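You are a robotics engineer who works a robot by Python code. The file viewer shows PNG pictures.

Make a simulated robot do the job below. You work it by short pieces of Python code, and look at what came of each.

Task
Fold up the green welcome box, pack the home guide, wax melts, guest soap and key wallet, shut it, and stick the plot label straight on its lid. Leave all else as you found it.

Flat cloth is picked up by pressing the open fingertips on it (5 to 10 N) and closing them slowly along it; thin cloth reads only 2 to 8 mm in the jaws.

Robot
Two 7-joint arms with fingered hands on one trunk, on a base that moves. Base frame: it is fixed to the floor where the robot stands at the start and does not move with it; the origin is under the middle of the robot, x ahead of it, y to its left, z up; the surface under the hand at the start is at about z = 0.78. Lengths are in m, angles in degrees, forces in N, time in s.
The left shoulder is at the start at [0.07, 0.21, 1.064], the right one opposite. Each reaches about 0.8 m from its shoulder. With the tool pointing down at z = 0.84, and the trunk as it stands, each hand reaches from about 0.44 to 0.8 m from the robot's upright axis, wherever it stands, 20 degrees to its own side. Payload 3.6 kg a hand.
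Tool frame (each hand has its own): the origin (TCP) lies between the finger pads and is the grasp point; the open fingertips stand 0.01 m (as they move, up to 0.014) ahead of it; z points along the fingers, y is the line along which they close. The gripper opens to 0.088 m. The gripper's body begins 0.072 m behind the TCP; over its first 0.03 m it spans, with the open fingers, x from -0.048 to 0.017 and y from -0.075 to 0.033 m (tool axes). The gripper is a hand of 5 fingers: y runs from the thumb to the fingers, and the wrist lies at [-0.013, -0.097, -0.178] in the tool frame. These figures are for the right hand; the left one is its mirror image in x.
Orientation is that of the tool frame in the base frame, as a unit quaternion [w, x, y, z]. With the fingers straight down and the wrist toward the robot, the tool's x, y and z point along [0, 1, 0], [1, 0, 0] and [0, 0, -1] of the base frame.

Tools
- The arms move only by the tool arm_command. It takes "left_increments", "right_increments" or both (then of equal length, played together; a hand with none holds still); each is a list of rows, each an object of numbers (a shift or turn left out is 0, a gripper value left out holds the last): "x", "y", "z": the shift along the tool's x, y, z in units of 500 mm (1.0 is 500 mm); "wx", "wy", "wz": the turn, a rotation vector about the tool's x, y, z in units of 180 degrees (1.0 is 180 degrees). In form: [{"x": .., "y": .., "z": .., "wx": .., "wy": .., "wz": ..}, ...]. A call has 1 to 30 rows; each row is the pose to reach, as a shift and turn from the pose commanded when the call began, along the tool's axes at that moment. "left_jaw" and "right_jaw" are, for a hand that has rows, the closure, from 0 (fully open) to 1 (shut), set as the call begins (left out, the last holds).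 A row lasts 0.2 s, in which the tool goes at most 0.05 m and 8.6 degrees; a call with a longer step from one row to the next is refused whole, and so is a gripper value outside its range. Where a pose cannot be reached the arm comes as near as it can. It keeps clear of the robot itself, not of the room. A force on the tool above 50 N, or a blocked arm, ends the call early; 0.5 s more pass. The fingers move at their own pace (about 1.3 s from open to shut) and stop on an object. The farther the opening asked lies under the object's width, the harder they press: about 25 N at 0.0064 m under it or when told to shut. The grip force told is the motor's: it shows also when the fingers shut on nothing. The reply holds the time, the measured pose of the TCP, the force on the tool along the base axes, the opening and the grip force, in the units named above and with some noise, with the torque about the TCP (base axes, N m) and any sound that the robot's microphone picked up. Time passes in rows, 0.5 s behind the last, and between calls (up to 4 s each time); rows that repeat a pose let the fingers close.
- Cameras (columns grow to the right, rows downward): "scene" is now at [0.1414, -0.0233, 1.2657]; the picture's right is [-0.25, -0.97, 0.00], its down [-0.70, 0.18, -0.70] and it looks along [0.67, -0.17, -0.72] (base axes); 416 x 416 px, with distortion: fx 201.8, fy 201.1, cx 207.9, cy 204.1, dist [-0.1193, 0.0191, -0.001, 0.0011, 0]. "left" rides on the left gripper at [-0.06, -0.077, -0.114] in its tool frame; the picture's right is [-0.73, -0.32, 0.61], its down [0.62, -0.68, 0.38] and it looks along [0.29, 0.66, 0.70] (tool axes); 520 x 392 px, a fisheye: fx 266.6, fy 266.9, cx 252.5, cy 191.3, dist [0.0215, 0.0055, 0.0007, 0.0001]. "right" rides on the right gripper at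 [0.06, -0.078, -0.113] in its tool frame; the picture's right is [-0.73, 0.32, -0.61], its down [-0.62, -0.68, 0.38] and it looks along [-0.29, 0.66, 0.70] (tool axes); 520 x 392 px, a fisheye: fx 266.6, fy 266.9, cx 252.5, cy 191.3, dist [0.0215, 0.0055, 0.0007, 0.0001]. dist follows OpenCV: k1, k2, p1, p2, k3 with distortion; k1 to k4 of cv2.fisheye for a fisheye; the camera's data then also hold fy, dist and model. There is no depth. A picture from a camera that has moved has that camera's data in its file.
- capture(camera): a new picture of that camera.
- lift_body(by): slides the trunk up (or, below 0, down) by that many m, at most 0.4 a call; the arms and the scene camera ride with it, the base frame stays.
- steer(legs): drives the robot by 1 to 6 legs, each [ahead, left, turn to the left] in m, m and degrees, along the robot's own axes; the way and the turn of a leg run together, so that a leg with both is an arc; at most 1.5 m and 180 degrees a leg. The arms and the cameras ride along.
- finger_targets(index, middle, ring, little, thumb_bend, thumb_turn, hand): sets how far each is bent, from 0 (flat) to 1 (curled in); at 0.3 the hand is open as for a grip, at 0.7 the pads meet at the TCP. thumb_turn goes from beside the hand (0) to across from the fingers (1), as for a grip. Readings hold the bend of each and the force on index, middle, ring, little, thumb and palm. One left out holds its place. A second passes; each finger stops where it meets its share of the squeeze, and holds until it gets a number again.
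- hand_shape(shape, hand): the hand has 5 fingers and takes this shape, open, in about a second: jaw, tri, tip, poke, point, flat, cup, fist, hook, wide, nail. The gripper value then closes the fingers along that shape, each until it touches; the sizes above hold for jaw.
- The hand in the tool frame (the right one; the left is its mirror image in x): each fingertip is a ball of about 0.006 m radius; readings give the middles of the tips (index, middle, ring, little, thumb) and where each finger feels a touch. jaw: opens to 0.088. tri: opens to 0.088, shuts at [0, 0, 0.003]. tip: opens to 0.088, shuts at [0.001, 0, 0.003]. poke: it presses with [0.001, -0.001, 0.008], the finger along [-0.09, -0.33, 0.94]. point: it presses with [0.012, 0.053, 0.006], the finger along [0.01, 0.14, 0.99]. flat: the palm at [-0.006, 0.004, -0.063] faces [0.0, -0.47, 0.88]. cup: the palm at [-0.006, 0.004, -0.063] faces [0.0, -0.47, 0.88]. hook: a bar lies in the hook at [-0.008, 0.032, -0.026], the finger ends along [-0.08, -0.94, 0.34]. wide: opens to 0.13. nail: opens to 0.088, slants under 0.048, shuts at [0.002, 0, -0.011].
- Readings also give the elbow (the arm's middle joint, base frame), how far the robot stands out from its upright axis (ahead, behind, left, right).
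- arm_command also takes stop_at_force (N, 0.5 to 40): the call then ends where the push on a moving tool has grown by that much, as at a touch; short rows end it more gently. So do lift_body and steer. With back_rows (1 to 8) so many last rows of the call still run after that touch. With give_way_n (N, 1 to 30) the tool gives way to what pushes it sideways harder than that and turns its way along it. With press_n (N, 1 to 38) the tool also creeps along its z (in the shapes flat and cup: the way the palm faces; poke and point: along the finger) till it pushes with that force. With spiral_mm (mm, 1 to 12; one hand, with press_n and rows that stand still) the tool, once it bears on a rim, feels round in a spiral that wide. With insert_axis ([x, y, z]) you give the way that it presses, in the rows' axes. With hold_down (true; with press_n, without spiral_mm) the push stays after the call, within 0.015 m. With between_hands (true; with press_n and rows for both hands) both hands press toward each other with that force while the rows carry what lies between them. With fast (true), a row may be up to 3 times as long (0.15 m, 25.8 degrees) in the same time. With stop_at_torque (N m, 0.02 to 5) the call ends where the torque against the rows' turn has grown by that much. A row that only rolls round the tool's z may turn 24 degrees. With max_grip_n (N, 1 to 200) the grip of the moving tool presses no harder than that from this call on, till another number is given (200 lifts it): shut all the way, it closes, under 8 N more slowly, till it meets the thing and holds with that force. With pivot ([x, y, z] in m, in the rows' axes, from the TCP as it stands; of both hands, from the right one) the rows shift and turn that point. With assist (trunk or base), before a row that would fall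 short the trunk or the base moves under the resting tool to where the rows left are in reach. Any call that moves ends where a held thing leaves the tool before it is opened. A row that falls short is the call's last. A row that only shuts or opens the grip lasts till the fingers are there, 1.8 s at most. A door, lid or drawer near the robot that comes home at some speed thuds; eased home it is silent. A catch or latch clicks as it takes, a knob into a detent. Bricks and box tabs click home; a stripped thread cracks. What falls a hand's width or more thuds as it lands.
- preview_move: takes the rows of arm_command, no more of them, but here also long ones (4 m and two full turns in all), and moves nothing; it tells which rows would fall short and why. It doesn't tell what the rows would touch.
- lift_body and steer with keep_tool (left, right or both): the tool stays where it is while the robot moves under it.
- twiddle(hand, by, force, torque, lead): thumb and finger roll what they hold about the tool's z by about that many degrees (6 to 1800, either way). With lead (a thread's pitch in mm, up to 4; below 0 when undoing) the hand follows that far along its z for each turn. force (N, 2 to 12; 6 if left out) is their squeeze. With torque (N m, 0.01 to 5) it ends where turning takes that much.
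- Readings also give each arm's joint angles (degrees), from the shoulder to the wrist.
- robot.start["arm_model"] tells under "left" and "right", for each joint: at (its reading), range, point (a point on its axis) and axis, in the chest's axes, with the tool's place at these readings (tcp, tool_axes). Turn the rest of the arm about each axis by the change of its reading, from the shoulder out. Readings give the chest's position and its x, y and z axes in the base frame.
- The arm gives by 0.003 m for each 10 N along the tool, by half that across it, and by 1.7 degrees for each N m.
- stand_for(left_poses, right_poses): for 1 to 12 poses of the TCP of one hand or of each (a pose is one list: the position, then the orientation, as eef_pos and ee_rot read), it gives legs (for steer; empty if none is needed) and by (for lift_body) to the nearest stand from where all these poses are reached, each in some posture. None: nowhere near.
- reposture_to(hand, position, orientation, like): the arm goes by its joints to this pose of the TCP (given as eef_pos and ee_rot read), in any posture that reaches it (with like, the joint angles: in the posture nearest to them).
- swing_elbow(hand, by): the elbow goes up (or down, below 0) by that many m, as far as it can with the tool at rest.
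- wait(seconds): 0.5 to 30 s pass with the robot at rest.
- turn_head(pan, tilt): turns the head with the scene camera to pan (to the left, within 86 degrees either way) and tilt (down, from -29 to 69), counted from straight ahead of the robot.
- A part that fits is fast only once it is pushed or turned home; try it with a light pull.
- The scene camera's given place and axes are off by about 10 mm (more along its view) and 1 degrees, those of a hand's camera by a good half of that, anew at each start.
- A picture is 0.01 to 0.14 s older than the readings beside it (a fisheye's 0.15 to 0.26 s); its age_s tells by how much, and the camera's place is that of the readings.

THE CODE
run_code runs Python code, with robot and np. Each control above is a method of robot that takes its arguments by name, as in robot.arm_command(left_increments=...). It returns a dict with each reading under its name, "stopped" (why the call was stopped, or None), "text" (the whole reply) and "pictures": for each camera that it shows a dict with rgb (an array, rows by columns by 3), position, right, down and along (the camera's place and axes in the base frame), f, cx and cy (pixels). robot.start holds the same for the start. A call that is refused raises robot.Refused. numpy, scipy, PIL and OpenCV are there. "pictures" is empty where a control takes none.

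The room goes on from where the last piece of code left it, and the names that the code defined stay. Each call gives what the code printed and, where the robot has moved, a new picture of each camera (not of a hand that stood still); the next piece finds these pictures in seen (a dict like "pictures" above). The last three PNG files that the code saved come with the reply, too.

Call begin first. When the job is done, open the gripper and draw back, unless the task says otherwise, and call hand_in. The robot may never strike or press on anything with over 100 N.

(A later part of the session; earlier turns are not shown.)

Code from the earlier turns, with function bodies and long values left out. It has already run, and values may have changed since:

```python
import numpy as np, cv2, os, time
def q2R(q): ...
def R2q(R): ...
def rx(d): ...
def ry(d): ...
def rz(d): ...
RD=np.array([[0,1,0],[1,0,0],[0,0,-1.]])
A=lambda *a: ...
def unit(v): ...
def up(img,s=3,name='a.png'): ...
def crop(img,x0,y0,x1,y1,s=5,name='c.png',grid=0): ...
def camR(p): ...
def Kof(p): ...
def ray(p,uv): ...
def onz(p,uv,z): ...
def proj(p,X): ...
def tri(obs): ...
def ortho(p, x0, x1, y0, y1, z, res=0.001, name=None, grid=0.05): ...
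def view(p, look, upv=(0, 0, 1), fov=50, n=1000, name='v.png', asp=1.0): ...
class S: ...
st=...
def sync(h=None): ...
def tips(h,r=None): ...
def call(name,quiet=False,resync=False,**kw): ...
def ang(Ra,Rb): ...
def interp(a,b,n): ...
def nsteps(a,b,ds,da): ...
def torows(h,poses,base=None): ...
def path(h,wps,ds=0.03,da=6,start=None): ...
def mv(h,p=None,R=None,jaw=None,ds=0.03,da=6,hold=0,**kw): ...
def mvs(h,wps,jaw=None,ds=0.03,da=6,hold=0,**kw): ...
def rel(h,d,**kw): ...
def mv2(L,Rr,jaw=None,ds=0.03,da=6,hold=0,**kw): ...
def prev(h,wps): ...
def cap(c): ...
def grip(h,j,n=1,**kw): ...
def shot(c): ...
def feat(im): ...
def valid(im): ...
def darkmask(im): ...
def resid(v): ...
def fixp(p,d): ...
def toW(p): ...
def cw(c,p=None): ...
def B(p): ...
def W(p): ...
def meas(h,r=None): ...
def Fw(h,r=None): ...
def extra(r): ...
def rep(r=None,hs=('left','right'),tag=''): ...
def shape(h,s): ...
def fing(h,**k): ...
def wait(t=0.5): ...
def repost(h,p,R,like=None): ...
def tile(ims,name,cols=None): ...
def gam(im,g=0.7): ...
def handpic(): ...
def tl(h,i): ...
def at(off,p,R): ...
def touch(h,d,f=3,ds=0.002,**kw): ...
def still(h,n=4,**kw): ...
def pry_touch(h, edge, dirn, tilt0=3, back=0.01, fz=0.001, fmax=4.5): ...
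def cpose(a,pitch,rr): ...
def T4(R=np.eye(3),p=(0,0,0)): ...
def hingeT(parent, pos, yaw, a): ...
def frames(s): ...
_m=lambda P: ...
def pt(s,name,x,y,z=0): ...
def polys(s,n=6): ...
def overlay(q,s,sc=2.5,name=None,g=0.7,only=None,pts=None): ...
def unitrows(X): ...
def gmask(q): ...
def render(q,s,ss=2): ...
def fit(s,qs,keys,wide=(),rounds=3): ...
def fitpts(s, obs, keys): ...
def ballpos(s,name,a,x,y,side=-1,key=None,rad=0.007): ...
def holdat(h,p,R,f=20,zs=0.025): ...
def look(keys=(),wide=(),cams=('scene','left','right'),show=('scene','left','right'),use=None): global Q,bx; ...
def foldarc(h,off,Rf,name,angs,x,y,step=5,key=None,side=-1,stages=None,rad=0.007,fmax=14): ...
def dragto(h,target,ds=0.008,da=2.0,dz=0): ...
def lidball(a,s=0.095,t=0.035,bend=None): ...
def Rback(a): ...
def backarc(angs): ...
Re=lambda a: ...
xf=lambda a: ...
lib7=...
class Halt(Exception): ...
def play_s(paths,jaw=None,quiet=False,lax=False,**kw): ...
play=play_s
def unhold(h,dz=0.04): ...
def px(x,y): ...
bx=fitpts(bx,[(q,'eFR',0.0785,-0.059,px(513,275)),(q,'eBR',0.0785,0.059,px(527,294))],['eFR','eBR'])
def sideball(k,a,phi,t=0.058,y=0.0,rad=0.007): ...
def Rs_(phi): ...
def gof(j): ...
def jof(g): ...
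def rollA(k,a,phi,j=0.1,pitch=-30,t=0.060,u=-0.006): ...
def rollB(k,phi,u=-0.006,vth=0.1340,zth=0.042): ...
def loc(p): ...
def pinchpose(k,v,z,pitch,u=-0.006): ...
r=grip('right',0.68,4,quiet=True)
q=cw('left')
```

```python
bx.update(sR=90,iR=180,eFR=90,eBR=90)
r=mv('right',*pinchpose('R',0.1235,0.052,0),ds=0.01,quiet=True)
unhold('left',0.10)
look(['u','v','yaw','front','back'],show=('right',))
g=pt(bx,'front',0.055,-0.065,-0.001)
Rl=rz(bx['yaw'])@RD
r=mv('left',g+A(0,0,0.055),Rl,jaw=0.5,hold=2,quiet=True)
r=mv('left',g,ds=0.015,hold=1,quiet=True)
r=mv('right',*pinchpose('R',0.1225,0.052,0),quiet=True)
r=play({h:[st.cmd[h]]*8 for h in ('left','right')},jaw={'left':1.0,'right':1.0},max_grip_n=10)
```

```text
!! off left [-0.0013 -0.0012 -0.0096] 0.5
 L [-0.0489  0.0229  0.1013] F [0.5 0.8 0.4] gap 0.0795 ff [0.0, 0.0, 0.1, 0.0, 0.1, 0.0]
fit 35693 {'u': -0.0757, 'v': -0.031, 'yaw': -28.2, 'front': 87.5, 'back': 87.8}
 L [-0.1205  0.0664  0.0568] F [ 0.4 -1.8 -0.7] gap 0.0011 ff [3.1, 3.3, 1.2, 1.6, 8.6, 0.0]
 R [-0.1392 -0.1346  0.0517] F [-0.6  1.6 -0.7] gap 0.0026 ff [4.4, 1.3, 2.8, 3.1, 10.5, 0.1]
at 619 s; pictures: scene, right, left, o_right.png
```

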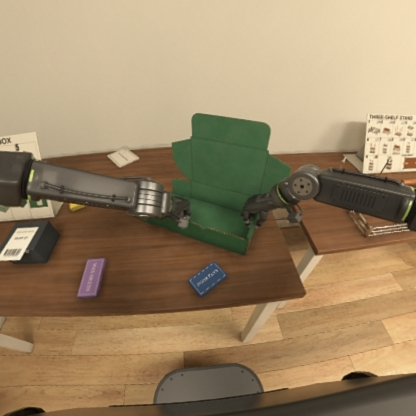

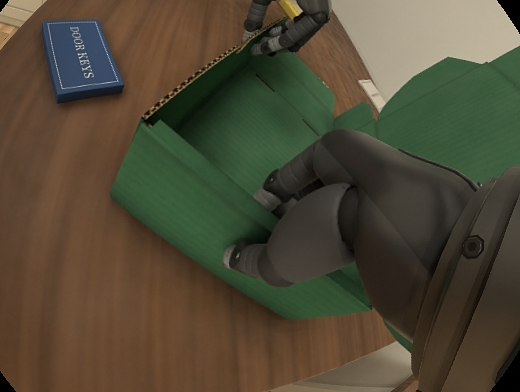

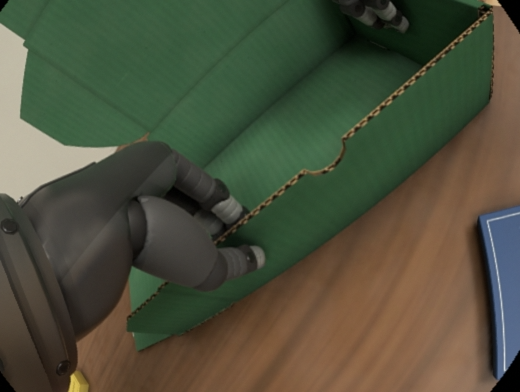

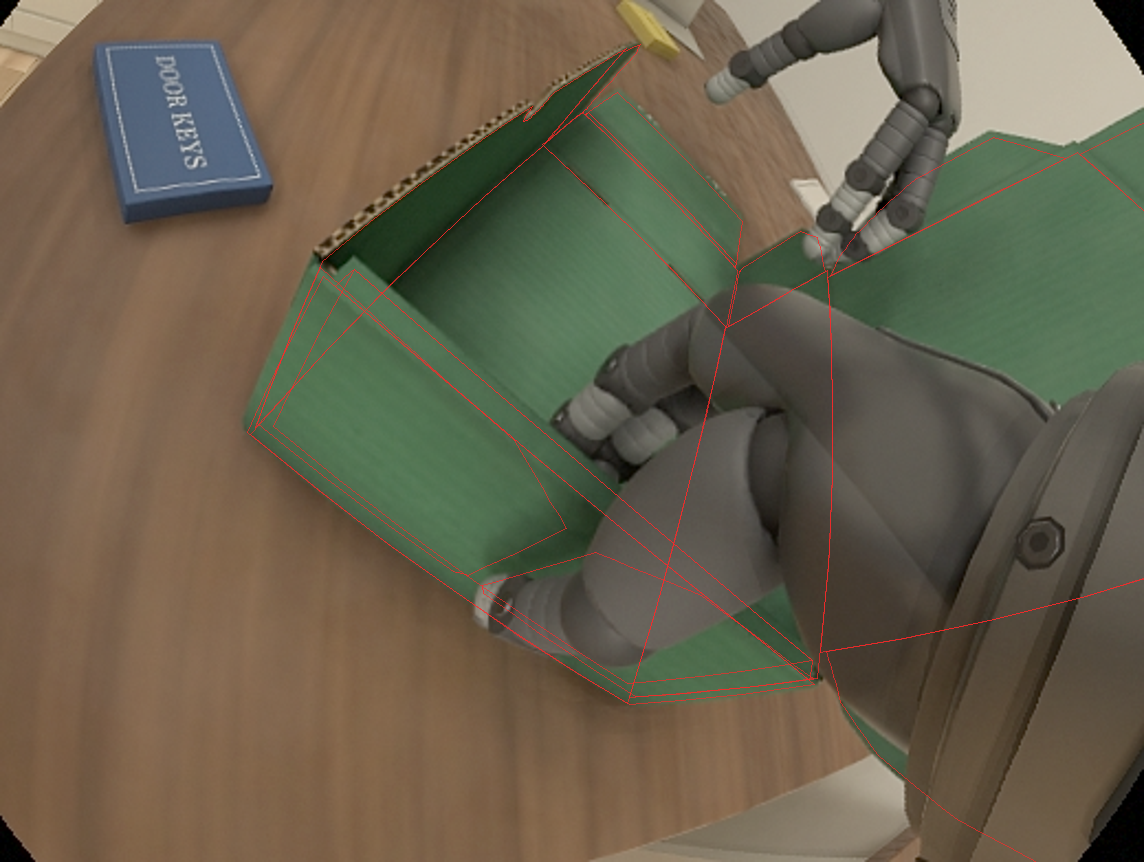

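```python
def carry2(target,ds=0.008,da=2.0,dz=0):
    c0=A(bx['u'],bx['v'],0); c1=A(target[0],target[1],0); dy=target[2]-bx['yaw']
    n=max(int(np.ceil(np.linalg.norm(c1-c0)/ds)),int(np.ceil(abs(dy)/da)),1); P={}
    for h in ('left','right'):
        p0,R0=st.cmd[h]
        ps=[(c0+(c1-c0)*t+rz(dy*t)@(p0-c0)+A(0,0,dz*min(1,4*t)),rz(dy*t)@R0) for t in np.arange(1,n+1)/n]; P[h]=ps+[ps[-1]]*2
    r=play(P); bx.update(u=target[0],v=target[1],yaw=target[2]); return r
carry2((-0.09,-0.03,8))
r=play({h:[st.cmd[h]]*3 for h in ('left','right')},jaw={'left':0.6,'right':0.6},quiet=True)
r=mv2((st.cmd['left'][0]+A(0,0,0.07),None),(st.cmd['right'][0]+A(0,0,0.07),None),ds=0.02,hold=2)
look(['u','v','yaw','front','back','lid'],show=('scene',))
```

```text
L [-0.1836  0.0236  0.0579] F [ 0.8 -0.3  0. ] gap 0.001 ff [3.3, 3.0, 1.3, 1.6, 9.0, 0.0]
 R [-0.0799 -0.1505  0.0508] F [ 0.1  1.1 -0.8] gap 0.0032 ff [4.9, 1.8, 2.7, 1.4, 10.0, 0.1]
 L [-0.1826  0.0242  0.1266] F [-0.7  0.1 -0.4] gap 0.033 ff [0.1, 0.0, 0.1, 0.0, 0.0, 0.0]
 R [-0.0792 -0.1521  0.1212] F [-0.1  0.3  0.4] gap 0.0358 ff [0.0, 0.0, 0.0, 0.0, 0.1, 0.0]
fit 32831 {'u': -0.091, 'v': -0.0305, 'yaw': 8.5, 'front': 89.0, 'back': 90.8, 'lid': -6.0}
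at 627 s; pictures: scene, right, left, o_scene.png
```

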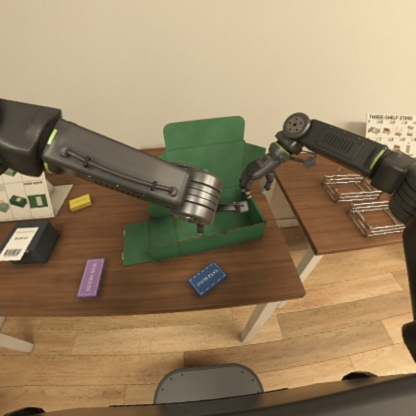

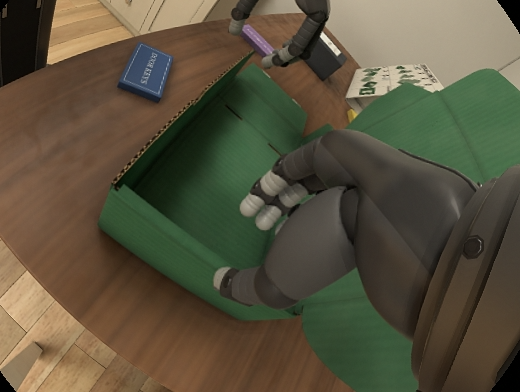

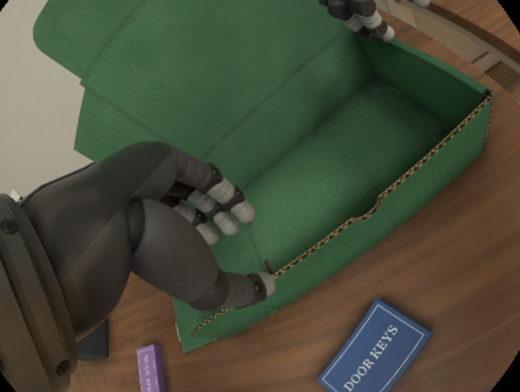

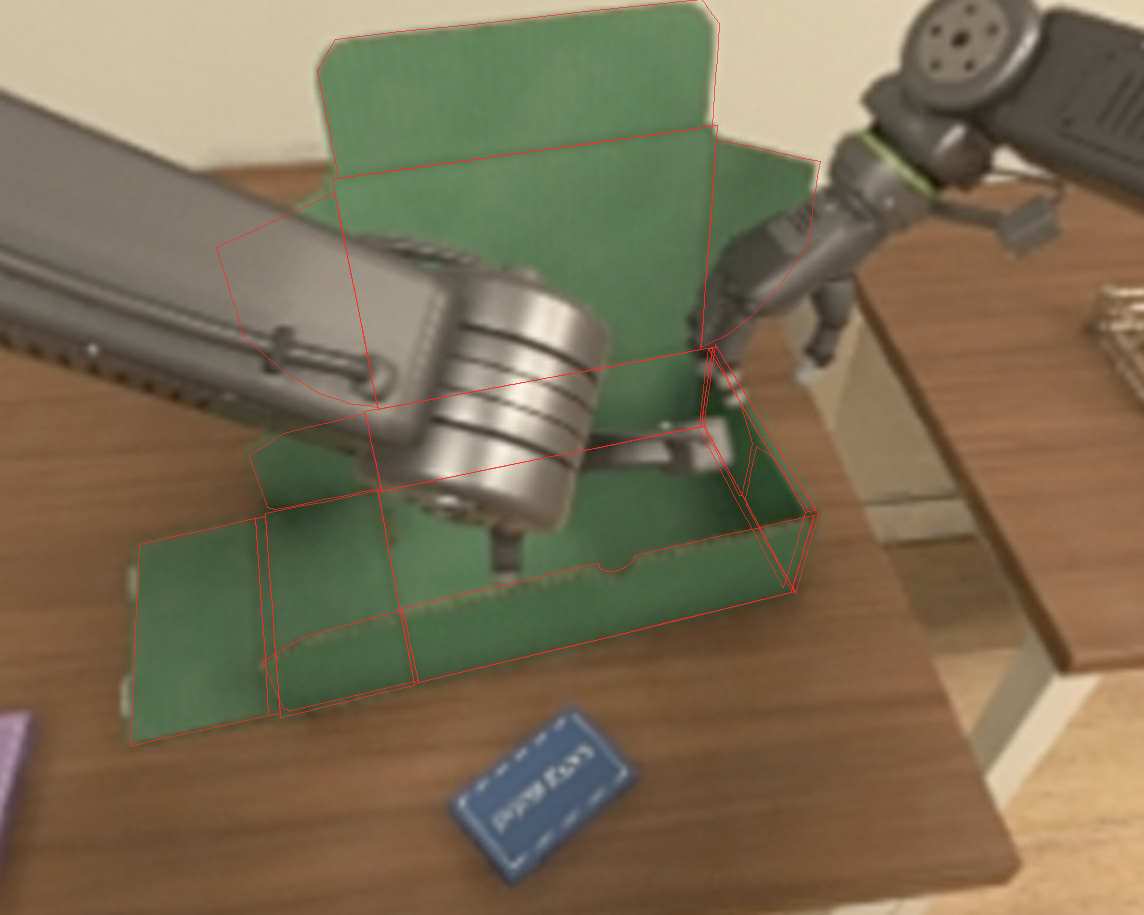

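```python
RL90=rz(bx['yaw']-90)@ry(-5)@RD
r=mv('left',pt(bx,'floor',-0.04,0.24,0.13),rz(bx['yaw']-70)@RD,quiet=True)
Rr=rz(bx['yaw']+30)@ry(-1.5)@RD; p=pt(bx,'floor',-0.003,-0.035)
r=mv('right',p+A(0,0,0.12),Rr,jaw=0.1,quiet=True)
r=mv('right',p+A(0,0,0.03),Rr,ds=0.015,quiet=True)
holdat('right',p,Rr,20)
shape('left','point'); wait(0.5); fing('left',index=0.0); wait(2)
il=tl('left',0); print(st.r['left_fingertips'])
call('turn_head',pan=8,tilt=45); wait(0.5)
look(['u','v','yaw','front','back','lid'],show=('left',))
ReB=lambda a: rz(bx['yaw']-95+10*min(1,max(a,0)/90))@ry(-5)@RD
ReF=lambda a: rz(bx['yaw']-80-10*min(1,max(a,0)/90))@ry(-5)@RD
print(prev('left',[at(il,ballpos(bx,'eBL',a,0.050,-0.033),ReB(a)) for a in (-16,30,60,90,120)]))
print(prev('left',[at(il,ballpos(bx,'eFL',a,0.050,0.033),ReF(a)) for a in (-16,30,60,90,120)]))
```

```text
R [-0.0894 -0.065   0.0113] F [ 0.2 -0.1  0.7] gap 0.0776 ff [0.0, 0.1, 0.0, 0.0, 0.8, 0.0]
   >> stopped in row 10 (right hand): the force on the tool changed by as much as was asked; the commanded pose now lies on the row's line, as far along as the tool got
 R [-0.0903 -0.0638  0.0106] F [-0.6 -1.9 19.3] gap 0.0756 ff [0.0, 8.4, 0.0, 0.0, 11.0, 0.0]
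[[-0.011, 0.0822, -0.0221], [0.0086, -0.0054, -0.0494], [0.021, -0.0086, -0.0522], [0.0307, -0.0076, -0.0555], [-0.0152, 0.0255, -0.0213]]
fit 19128 {'u': -0.0945, 'v': -0.0278, 'yaw': 8.0, 'front': 93.0, 'back': 89.2, 'lid': -4.5}
every row is in reach
every row is in reach
at 648 s; pictures: scene, right, left, o_left.png
```

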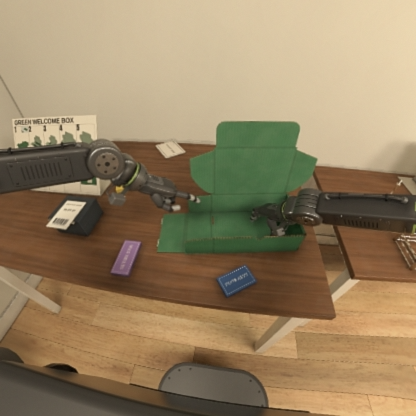

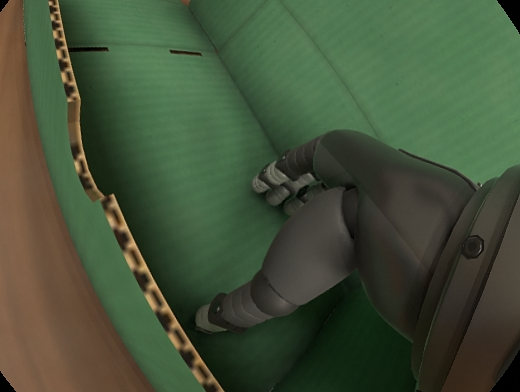

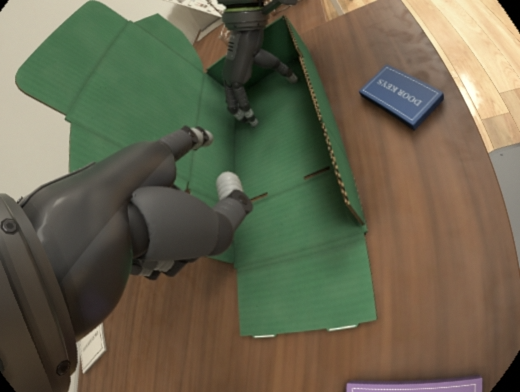

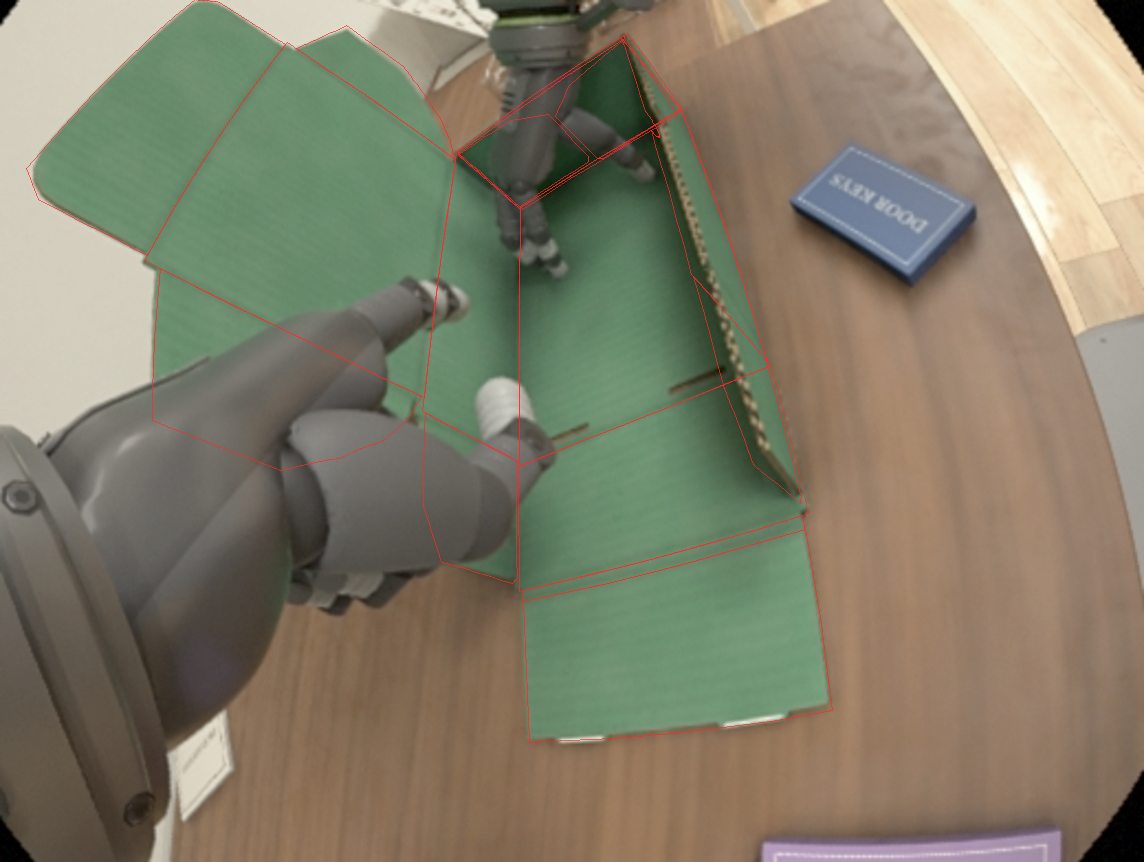

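```python
bx.update(front=89,u=-0.093)
b0=ballpos(bx,'eBL',-16,0.048,-0.033)
r=mvs('left',[at(il,pt(bx,'floor',0.0,0.22,0.06),RL90),at(il,pt(bx,'floor',0.108,0.225,0.04),ReB(0)),at(il,b0,ReB(0))],ds=0.02,hold=1,quiet=True)
foldarc('left',il,ReB,'eBL',[-16,20,60,90,117],0.048,-0.033,step=6)
foldarc('left',il,ReB,'eBL',[117,65],0.048,-0.033,step=8)
b0=ballpos(bx,'eFL',-18,0.048,0.033)
r=mvs('left',[at(il,pt(bx,'floor',0.0,0.225,0.04),RL90),at(il,pt(bx,'floor',-0.108,0.225,0.04),ReF(0)),at(il,b0,ReF(0))],ds=0.02,hold=1,quiet=True)
foldarc('left',il,ReF,'eFL',[-18,20,60,90,117],0.048,0.033,step=6)
foldarc('left',il,ReF,'eFL',[117,65],0.048,0.033,step=8)
r=mv('left',*at(il,pt(bx,'floor',0.02,0.20,0.14),RL90),hold=3)
bx['eFL']=87; bx['eBL']=87
look(['u','v','yaw','back','lid'],show=('left',),use=('scene','left'))
```

```text
!! off left [-0.0045  0.0586  0.0087] 0.4
 L [-0.0135  0.2902  0.0133] F [ 0.8 -0.1 -1.3] gap 0.0398 ff [0.0, 0.0, 0.0, 0.0, 0.0, 0.0]
   >> left hand out of reach, approached as far as the arm can: row 13 (row 13: joint 6 at its end (1 is at the shoulder); short by 0.004 m and 0.0 degrees)
Traceback (most recent call last):
  File "code69", line 4, in <module>
    r=mvs('left',[at(il,pt(bx,'floor',0.0,0.22,0.06),RL90),at(il,pt(bx,'floor',0.108,0.225,0.04),ReB(0)),at(il,b0,ReB(0))],ds=0.02,hold=1,quiet=True)
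Halt: move did not go as planned
at 651 s; pictures: scene, left
```

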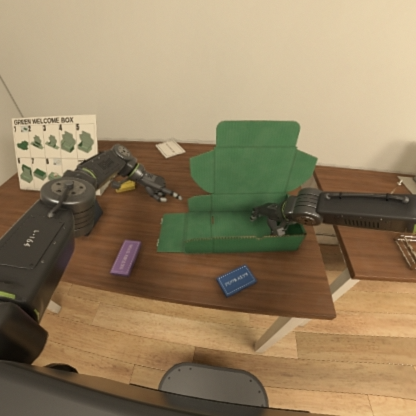

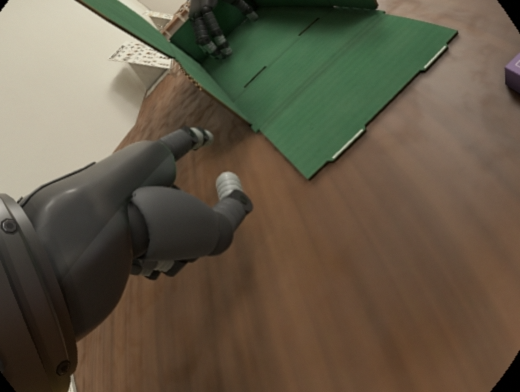

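```python
print(W(st.r['left_elbow']),st.r['left_joint angles'],loc(tips('left')[0]))
ReB=lambda a: rz(bx['yaw']-90+5*min(1,max(a,0)/90))@ry(0)@RD
b0=ballpos(bx,'eBL',-20,0.048,-0.033)
print(prev('left',[at(il,b0,ReB(0))]))
r=mvs('left',[at(il,b0,ReB(0))],ds=0.02,hold=1,quiet=True)
foldarc('left',il,ReB,'eBL',[-20,20,60,90,117],0.048,-0.033,step=6)
foldarc('left',il,ReB,'eBL',[117,65],0.048,-0.033,step=8)
b0=ballpos(bx,'eFL',-18,0.048,0.033)
r=mvs('left',[at(il,pt(bx,'floor',0.0,0.225,0.04),RL90),at(il,pt(bx,'floor',-0.108,0.225,0.04),ReF(0)),at(il,b0,ReF(0))],ds=0.02,hold=1,quiet=True)
foldarc('left',il,ReF,'eFL',[-18,20,60,90,117],0.048,0.033,step=6)
foldarc('left',il,ReF,'eFL',[117,65],0.048,0.033,step=8)
r=mv('left',*at(il,pt(bx,'floor',0.02,0.20,0.14),RL90),hold=3)
bx['eFL']=87; bx['eBL']=87
look(['u','v','yaw','back','lid'],show=('left',),use=('scene','left'))
```

```text
[-0.2885  0.3464  0.2521] [80.8, 23.6, -109.3, 18.8, 152.3, -80.4, -102.8] [0.1059 0.2261 0.0415]
every row is in reach
20 loc [ 0.0468 -0.0332 -0.0076] f [ 1.2  0.6 -1.4] tq 0.057 [1.0, 0.1, 0.0, 0.0, 0.0, 0.0] 
60 loc [ 0.0485 -0.0326 -0.0072] f [-0.3  0.3 -0.6] tq 0.033 [1.3, 0.0, 0.0, 0.0, 0.0, 0.0] 
90 loc [ 0.0491 -0.0314 -0.0052] f [-1.3  0.1 -0.5] tq 0.032 [0.7, 0.0, 0.0, 0.0, 0.1, 0.0] 
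117 loc [ 0.0483 -0.0338 -0.0068] f [ 0.3 -0.9 -1.3] tq 0.062 [0.9, 0.1, 0.0, 0.0, 0.0, 0.0] 
65 loc [ 0.0492 -0.0323 -0.0062] f [-0.5  0.1 -0.2] tq 0.013 [0.0, 0.0, 0.1, 0.0, 0.0, 0.0] 
20 loc [ 0.0469  0.0331 -0.0076] f [-0.2  0.1 -1.6] tq 0.076 [1.0, 0.0, 0.1, 0.0, 0.1, 0.0] 
60 loc [ 0.0475  0.0338 -0.0068] f [ 0.5 -0.2 -1.2] tq 0.055 [0.9, 0.1, 0.0, 0.0, 0.0, 0.0] 
90 loc [ 0.0467  0.0323 -0.0061] f [-0.1 -0.1 -1.4] tq 0.064 [0.7, 0.0, 0.0, 0.0, 0.1, 0.0] 
117 loc [ 0.0488  0.0345 -0.0077] f [-1.2 -0.1 -1.1] tq 0.06 [0.8, 0.0, 0.0, 0.0, 0.0, 0.0] 
65 loc [ 0.0479  0.0323 -0.0065] f [-0.4 -0.3 -0. ] tq 0.004 [0.0, 0.1, 0.0, 0.1, 0.0, 0.0] 
 L [-0.103   0.2538  0.112 ] F [0.8 0.3 0.4] gap 0.0409 ff [0.0, 0.1, 0.1, 0.1, 0.1, 0.0]
fit 3331 {'u': -0.0915, 'v': -0.0297, 'yaw': 8.4, 'back': 89.5, 'lid': -4.5}
at 681 s; pictures: scene, left, o_left.png
```

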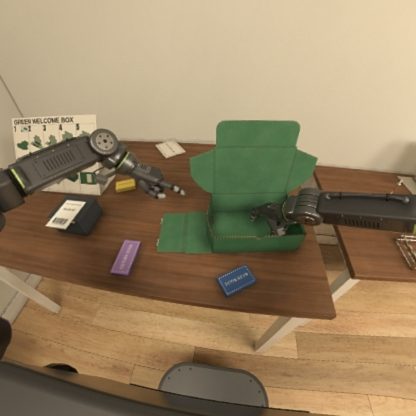

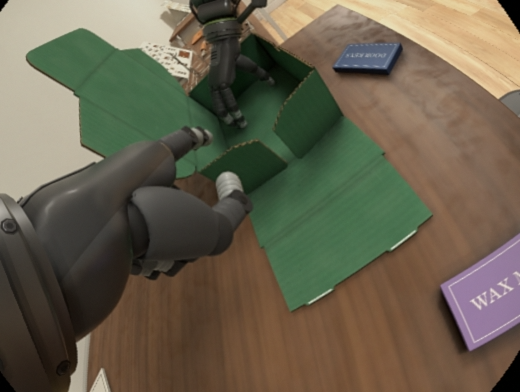

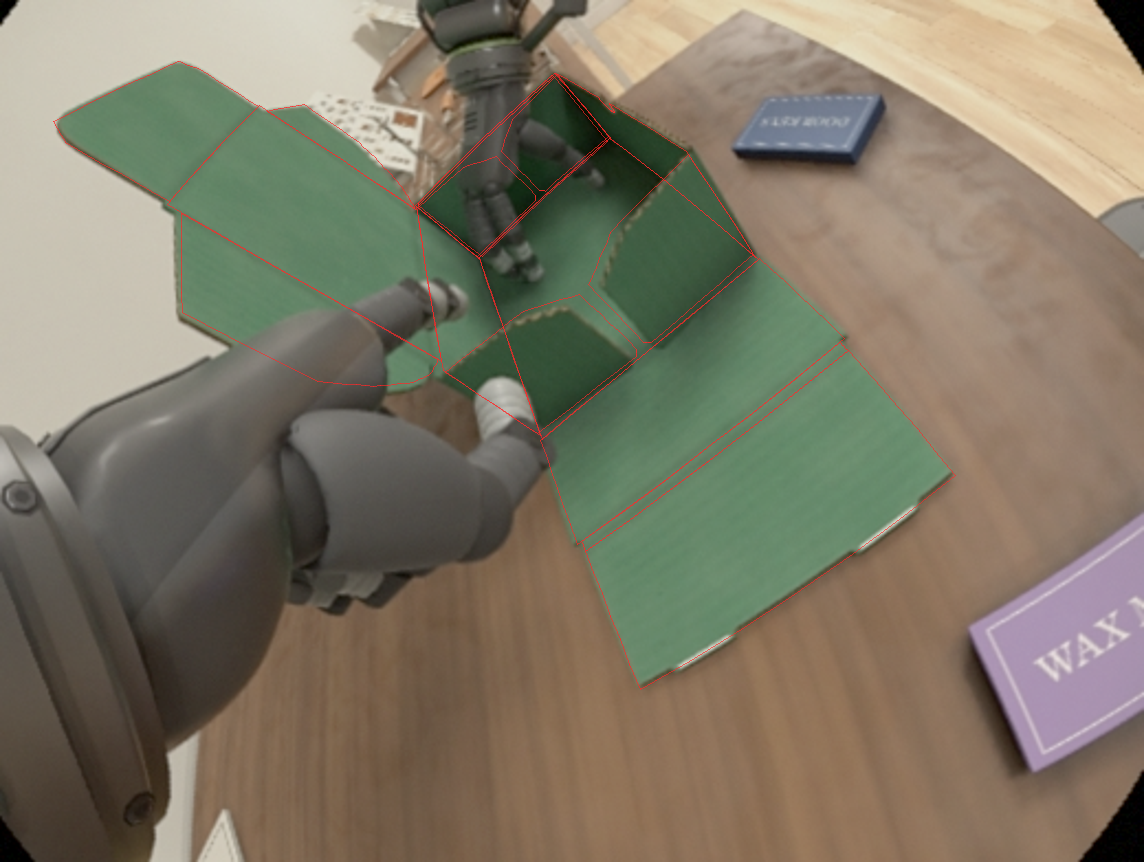

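```python
RL=rz(bx['yaw']-88)@ry(-3)@RD
r=mvs('left',[at(il,pt(bx,'floor',0.03,0.17,0.04),RL),at(il,ballpos(bx,'eBL',65,0.048,-0.033),RL)],ds=0.02,quiet=True)
foldarc('left',il,RL,'eBL',[65,122,65],0.048,-0.033,step=7)
r=mvs('left',[at(il,ballpos(bx,'eFL',65,0.048,0.033),RL)],ds=0.02,quiet=True)
foldarc('left',il,RL,'eFL',[65,121,65],0.048,0.033,step=7)
Ru=rz(bx['yaw']-85)@ry(3)@RD
r=mv('left',*at(il,pt(bx,'floor',-0.035,0.325,0.07),Ru),quiet=True)
unhold('right',0.10)
g=pt(bx,'front',0.057,-0.045,-0.001); Rr=rz(bx['yaw'])@RD
r=mv('right',g+A(0,0,0.055),Rr,jaw=0.5,hold=2,quiet=True)
r=mv('right',g,ds=0.015,hold=1,quiet=True)
r=grip('right',1.0,6,max_grip_n=22)
g0=st.cmd['right']
r=mv('right',g+A(0,0,0.05),ds=0.006,hold=3)
look(show=('left','scene'))
```

```text
122 loc [ 0.0493 -0.0336 -0.0073] f [-1.  -0.  -0.1] tq 0.013 [0.8, 0.1, 0.1, 0.1, 0.0, 0.0] 
65 loc [ 0.0474 -0.0319 -0.0064] f [-0.2 -0.4 -0. ] tq 0.003 [0.1, 0.1, 0.1, 0.0, 0.1, 0.0] 
121 loc [ 0.0483  0.0324 -0.007 ] f [ 0.4 -0.  -0.2] tq 0.009 [1.0, 0.1, 0.0, 0.1, 0.0, 0.1] 
65 loc [ 0.0474  0.0321 -0.0073] f [ 0.2  0.4 -0.2] tq 0.01 [0.0, 0.0, 0.0, 0.1, 0.1, 0.1] 
   !! off right [-0.     -0.0013 -0.0096] 0.7
 R [-0.09   -0.0647  0.1011] F [ 0.1 -0.6  1. ] gap 0.0792 ff [0.0, 0.0, 0.0, 0.0, 0.0, 0.0]
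 R [-0.1796  0.0037  0.0571] F [1.1 0.8 0.1] gap 0.0001 ff [12.4, 5.2, 2.2, 0.0, 19.7, 0.0]
 R [-0.1791  0.0022  0.1078] F [-0.2  0.2 -1.2] gap 0.0001 ff [14.7, 4.7, 1.7, 0.7, 21.4, 0.0]
at 709 s; pictures: scene, right, left, o_left.png, o_scene.png
```

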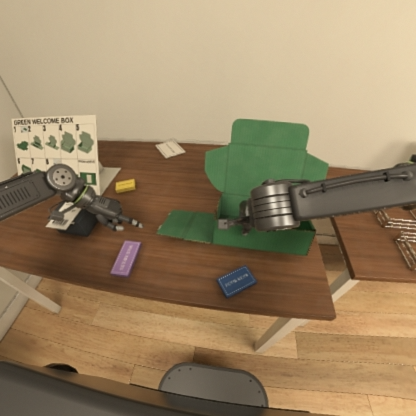

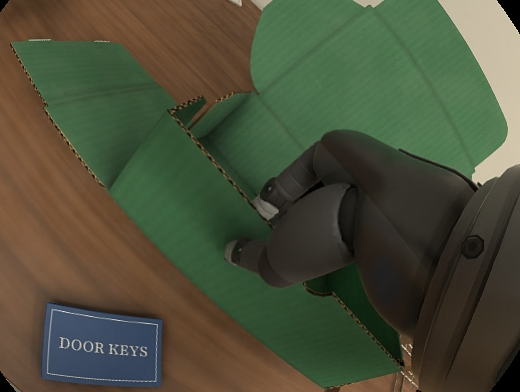

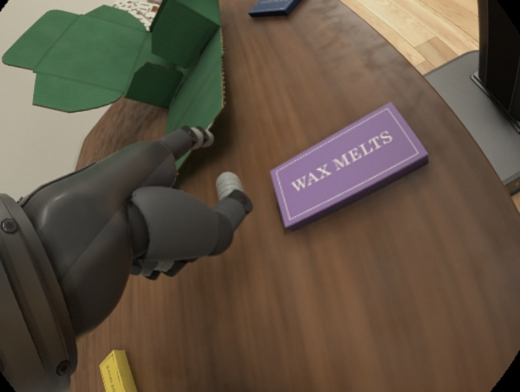

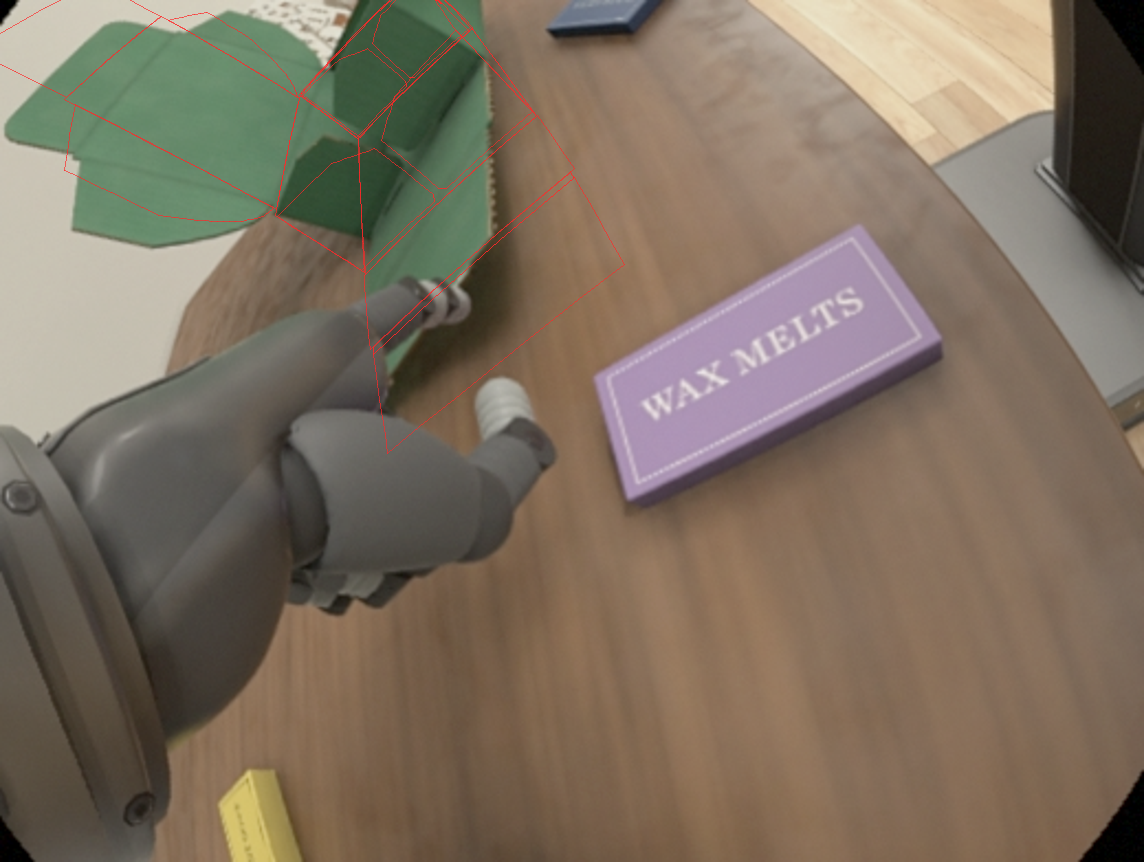

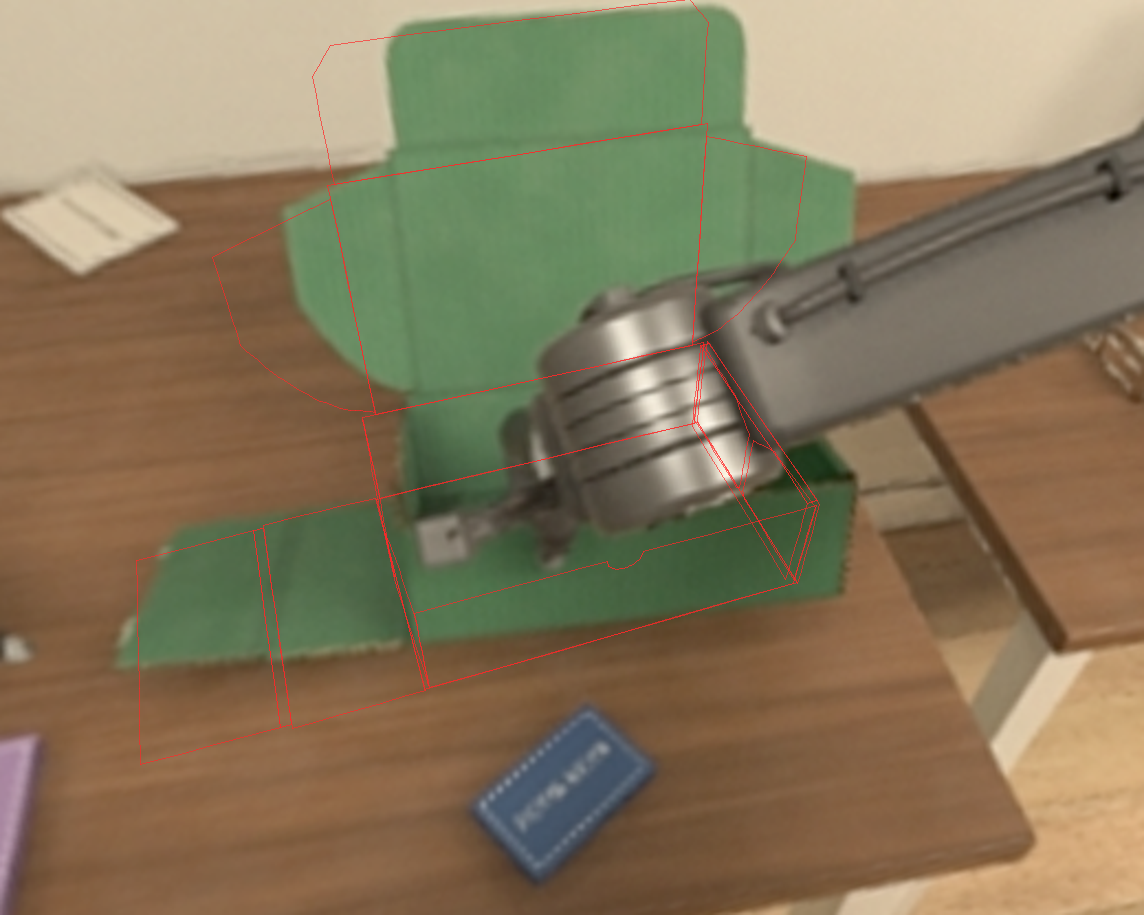

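```python
lib7=lib7.replace("T4(rz(s['yaw']),(s['u'],s['v'],0.001))","T4(rz(s['yaw'])@ry(s.get('pitch',0))@rx(s.get('roll',0)),(s['u'],s['v'],0.001+s.get('z',0)))").replace("k in('u','v')","k in('u','v','z')")
open('lib7.py','w').write(lib7); exec(lib7)
bx0=dict(bx)
bx.update(pitch=15,roll=3,z=0.028,yaw=0,u=-0.09,v=-0.045)
for i in range(3): bx=fit(bx,[Q[c] for c in Q],['u','v','z','yaw','pitch','roll','lid','sL'])
for y in (-0.077,-0.04,0,0.04,0.077): print(pt(bx,'iL',0.0775,y))
overlay(Q['right'],bx,2.2,name='a.png');
```

```text
fit 22459 {'u': -0.118, 'v': -0.0405, 'z': 0.02, 'yaw': -0.8, 'pitch': 19.0, 'roll': 2.8, 'lid': -1.2, 'sL': -0.8}
fit 21990 {'u': -0.1183, 'v': -0.0405, 'z': 0.021, 'yaw': -1.0, 'pitch': 18.8, 'roll': 2.0, 'lid': -2.0, 'sL': 0.2}
fit 21316 {'u': -0.118, 'v': -0.042, 'z': 0.0213, 'yaw': -1.5, 'pitch': 18.5, 'roll': 1.2, 'lid': -2.5, 'sL': 1.0}
[-0.0346  0.2438  0.0065]
[-0.0697  0.2447  0.0182]
[-0.1076  0.2457  0.0309]
[-0.1455  0.2467  0.0436]
[-0.1806  0.2476  0.0553]
at 709 s; pictures: a.png
```

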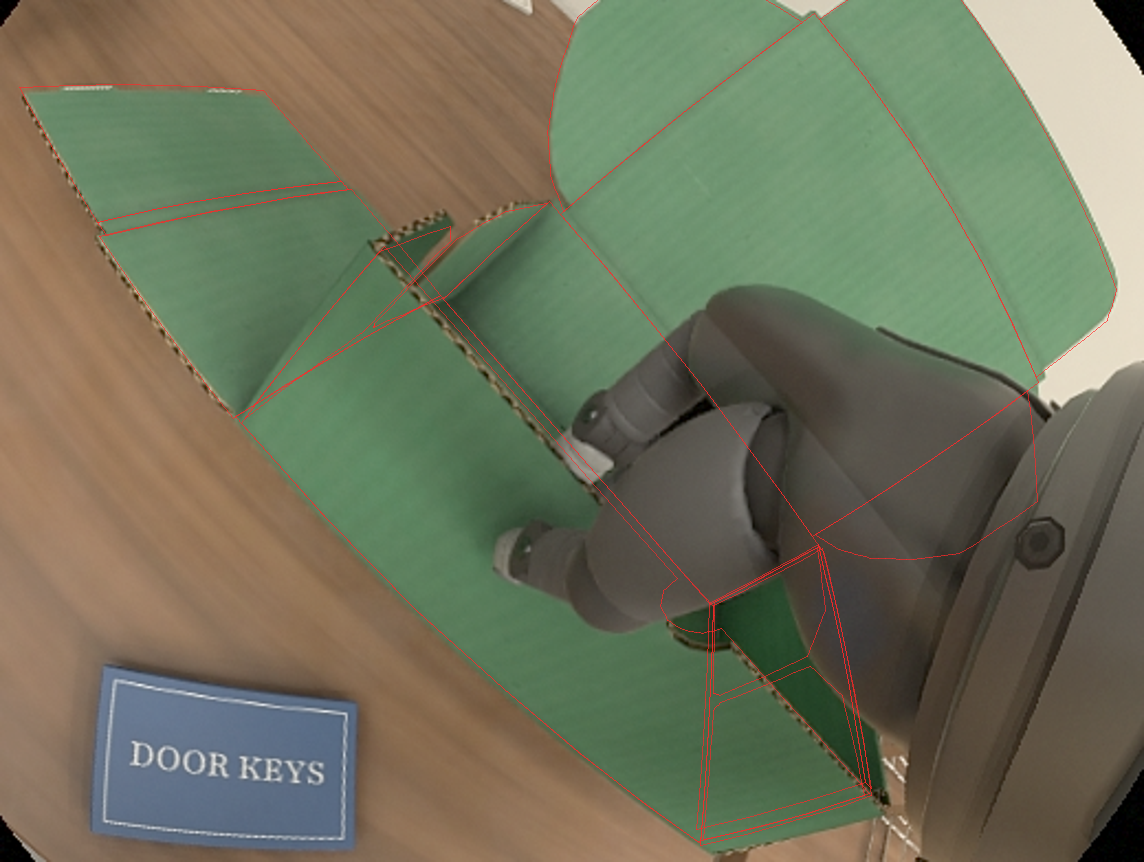

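```python
Ru=rz(-88)@ry(2)@RD
r=mvs('left',[at(il,[-0.128,0.275,0.04],Ru),at(il,[-0.128,0.268,0.012],Ru)],ds=0.01,hold=1)
r=mv('left',*at(il,[-0.128,0.222,0.012],Ru),ds=0.006,hold=1)
r=mv('right',g0[0]+A(0,0,0.003),ds=0.005,hold=3)
bx.update(pitch=0,roll=0,z=0,u=-0.098,v=-0.043,yaw=-1,sL=8,iL=5,lid=-4)
look(['u','v','yaw','sL','iL','lid'],show=('scene','left'))
```

```text
L [-0.1201  0.3508 -0.0078] F [0.1 0.2 0.2] gap 0.0403 ff [0.0, 0.1, 0.1, 0.0, 0.1, 0.1]
 L [-0.1207  0.305  -0.0066] F [ 0.2  0.7 -1. ] gap 0.0393 ff [0.0, 0.1, 0.0, 0.0, 0.0, 0.0]
 R [-0.1799  0.0029  0.0614] F [ 0.2  0.3 -0.6] gap 0.0001 ff [14.4, 4.2, 1.0, 0.1, 19.6, 0.0]
fit 23352 {'u': -0.097, 'v': -0.0405, 'yaw': 0.8, 'sL': 12.0, 'iL': 8.5, 'lid': -6.8}
at 718 s; pictures: scene, right, left, o_scene.png, o_left.png
```

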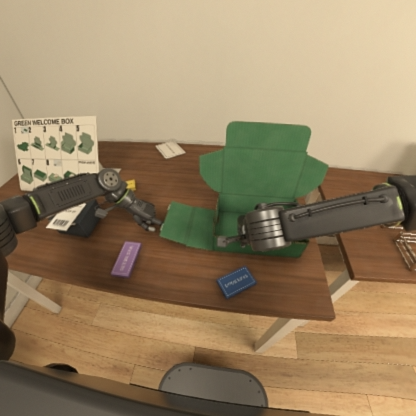

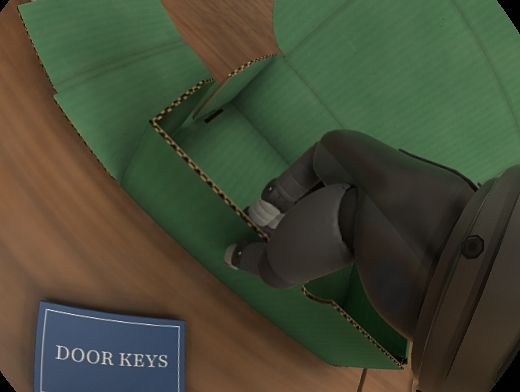

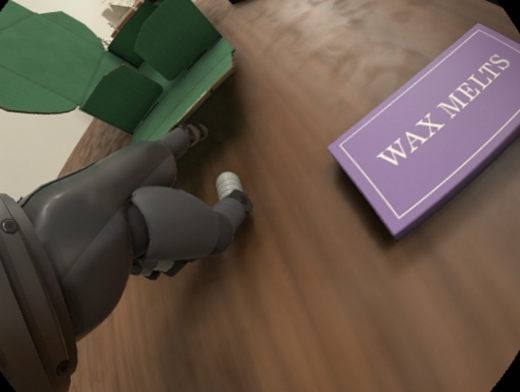

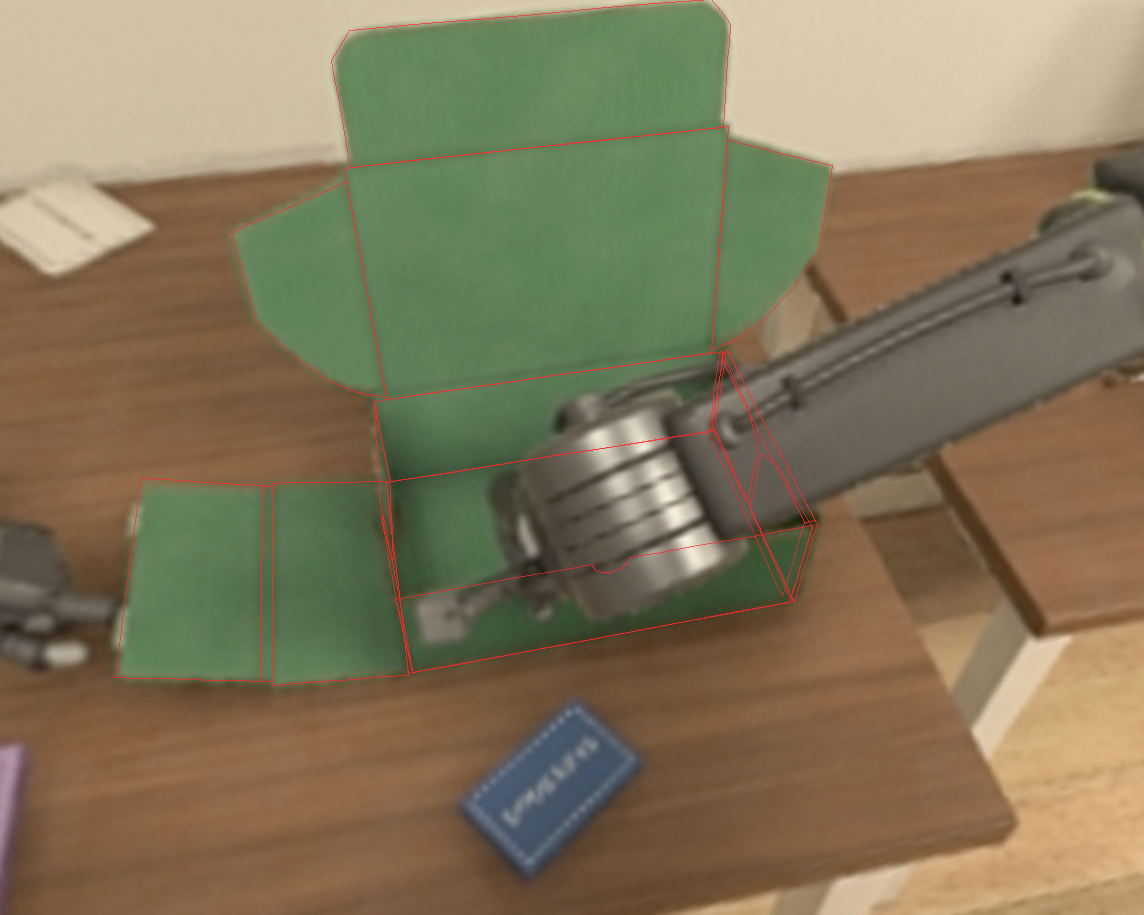

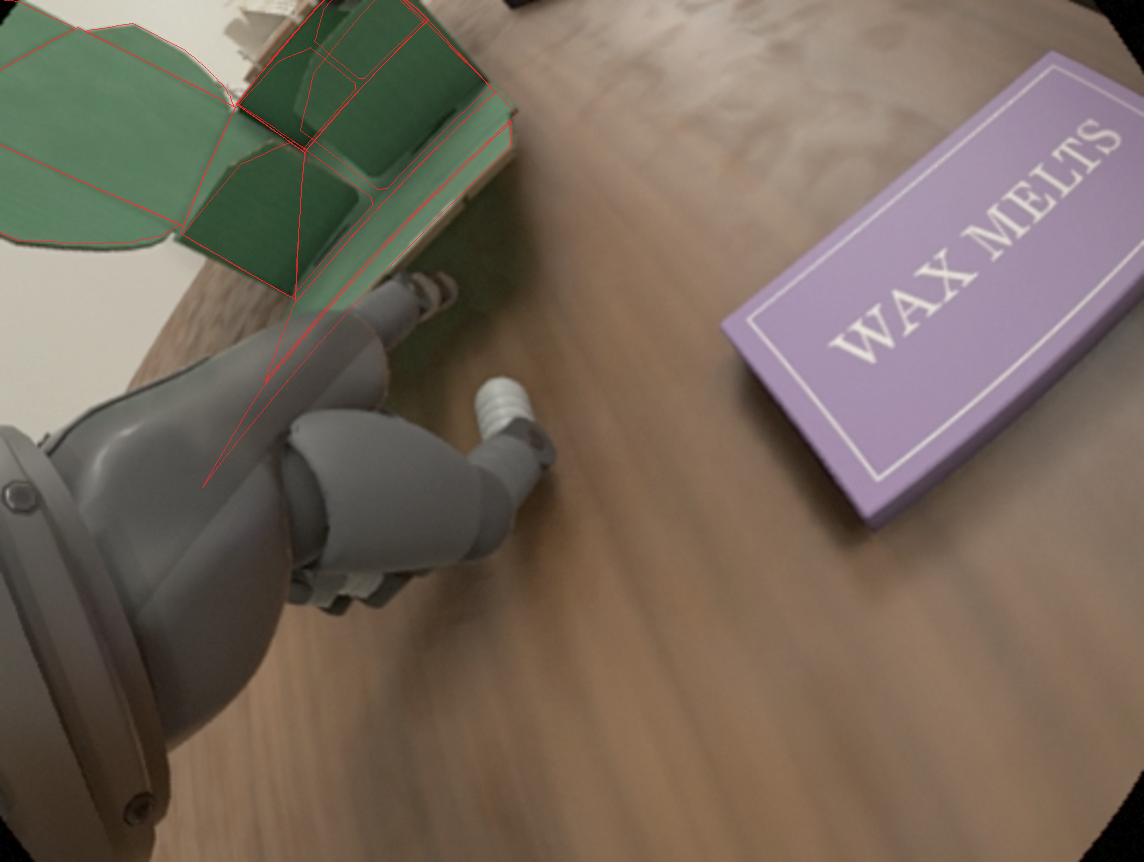

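```python
r=mv('right',g0[0]+A(0,0,0.0),ds=0.005,quiet=True)
r=grip('right',0.55,3,quiet=True)
r=rel('right',[0,0,0.06],quiet=True,hold=2)
look(['u','v','yaw','sL','lid'],show=())
Rr=rz(bx['yaw']+30)@ry(-1.5)@RD; p=pt(bx,'floor',-0.003,-0.035)
r=mv('right',p+A(0,0,0.12),Rr,jaw=0.1,quiet=True,hold=2)
look(['u','v','yaw','front','back','lid'],show=('right',),use=('scene','right'))
r=mv('right',p+A(0,0,0.03),Rr,ds=0.015,quiet=True)
holdat('right',p,Rr,20)
look(['u','v','yaw','sL'],show=('left',))
```

```text
fit 19764 {'u': -0.097, 'v': -0.0467, 'yaw': 1.7, 'sL': 8.5, 'lid': -5.0}
fit 14272 {'u': -0.093, 'v': -0.0553, 'yaw': 2.7, 'front': 89.0, 'back': 89.5, 'lid': -4.5}
 R [-0.0983 -0.0816  0.011 ] F [-0.1 -0.4  0.9] gap 0.0792 ff [0.1, 0.1, 0.1, 0.0, 1.0, 0.0]
   >> stopped in row 10 (right hand): the force on the tool changed by as much as was asked; the commanded pose now lies on the row's line, as far along as the tool got
 R [-0.0978 -0.0821  0.011 ] F [-1.6 -3.2 20. ] gap 0.0774 ff [0.1, 8.2, 0.1, 0.0, 11.3, 0.0]
fit 19541 {'u': -0.094, 'v': -0.0372, 'yaw': 2.2, 'sL': 8.5}
at 733 s; pictures: scene, right, o_right.png, o_left.png
```

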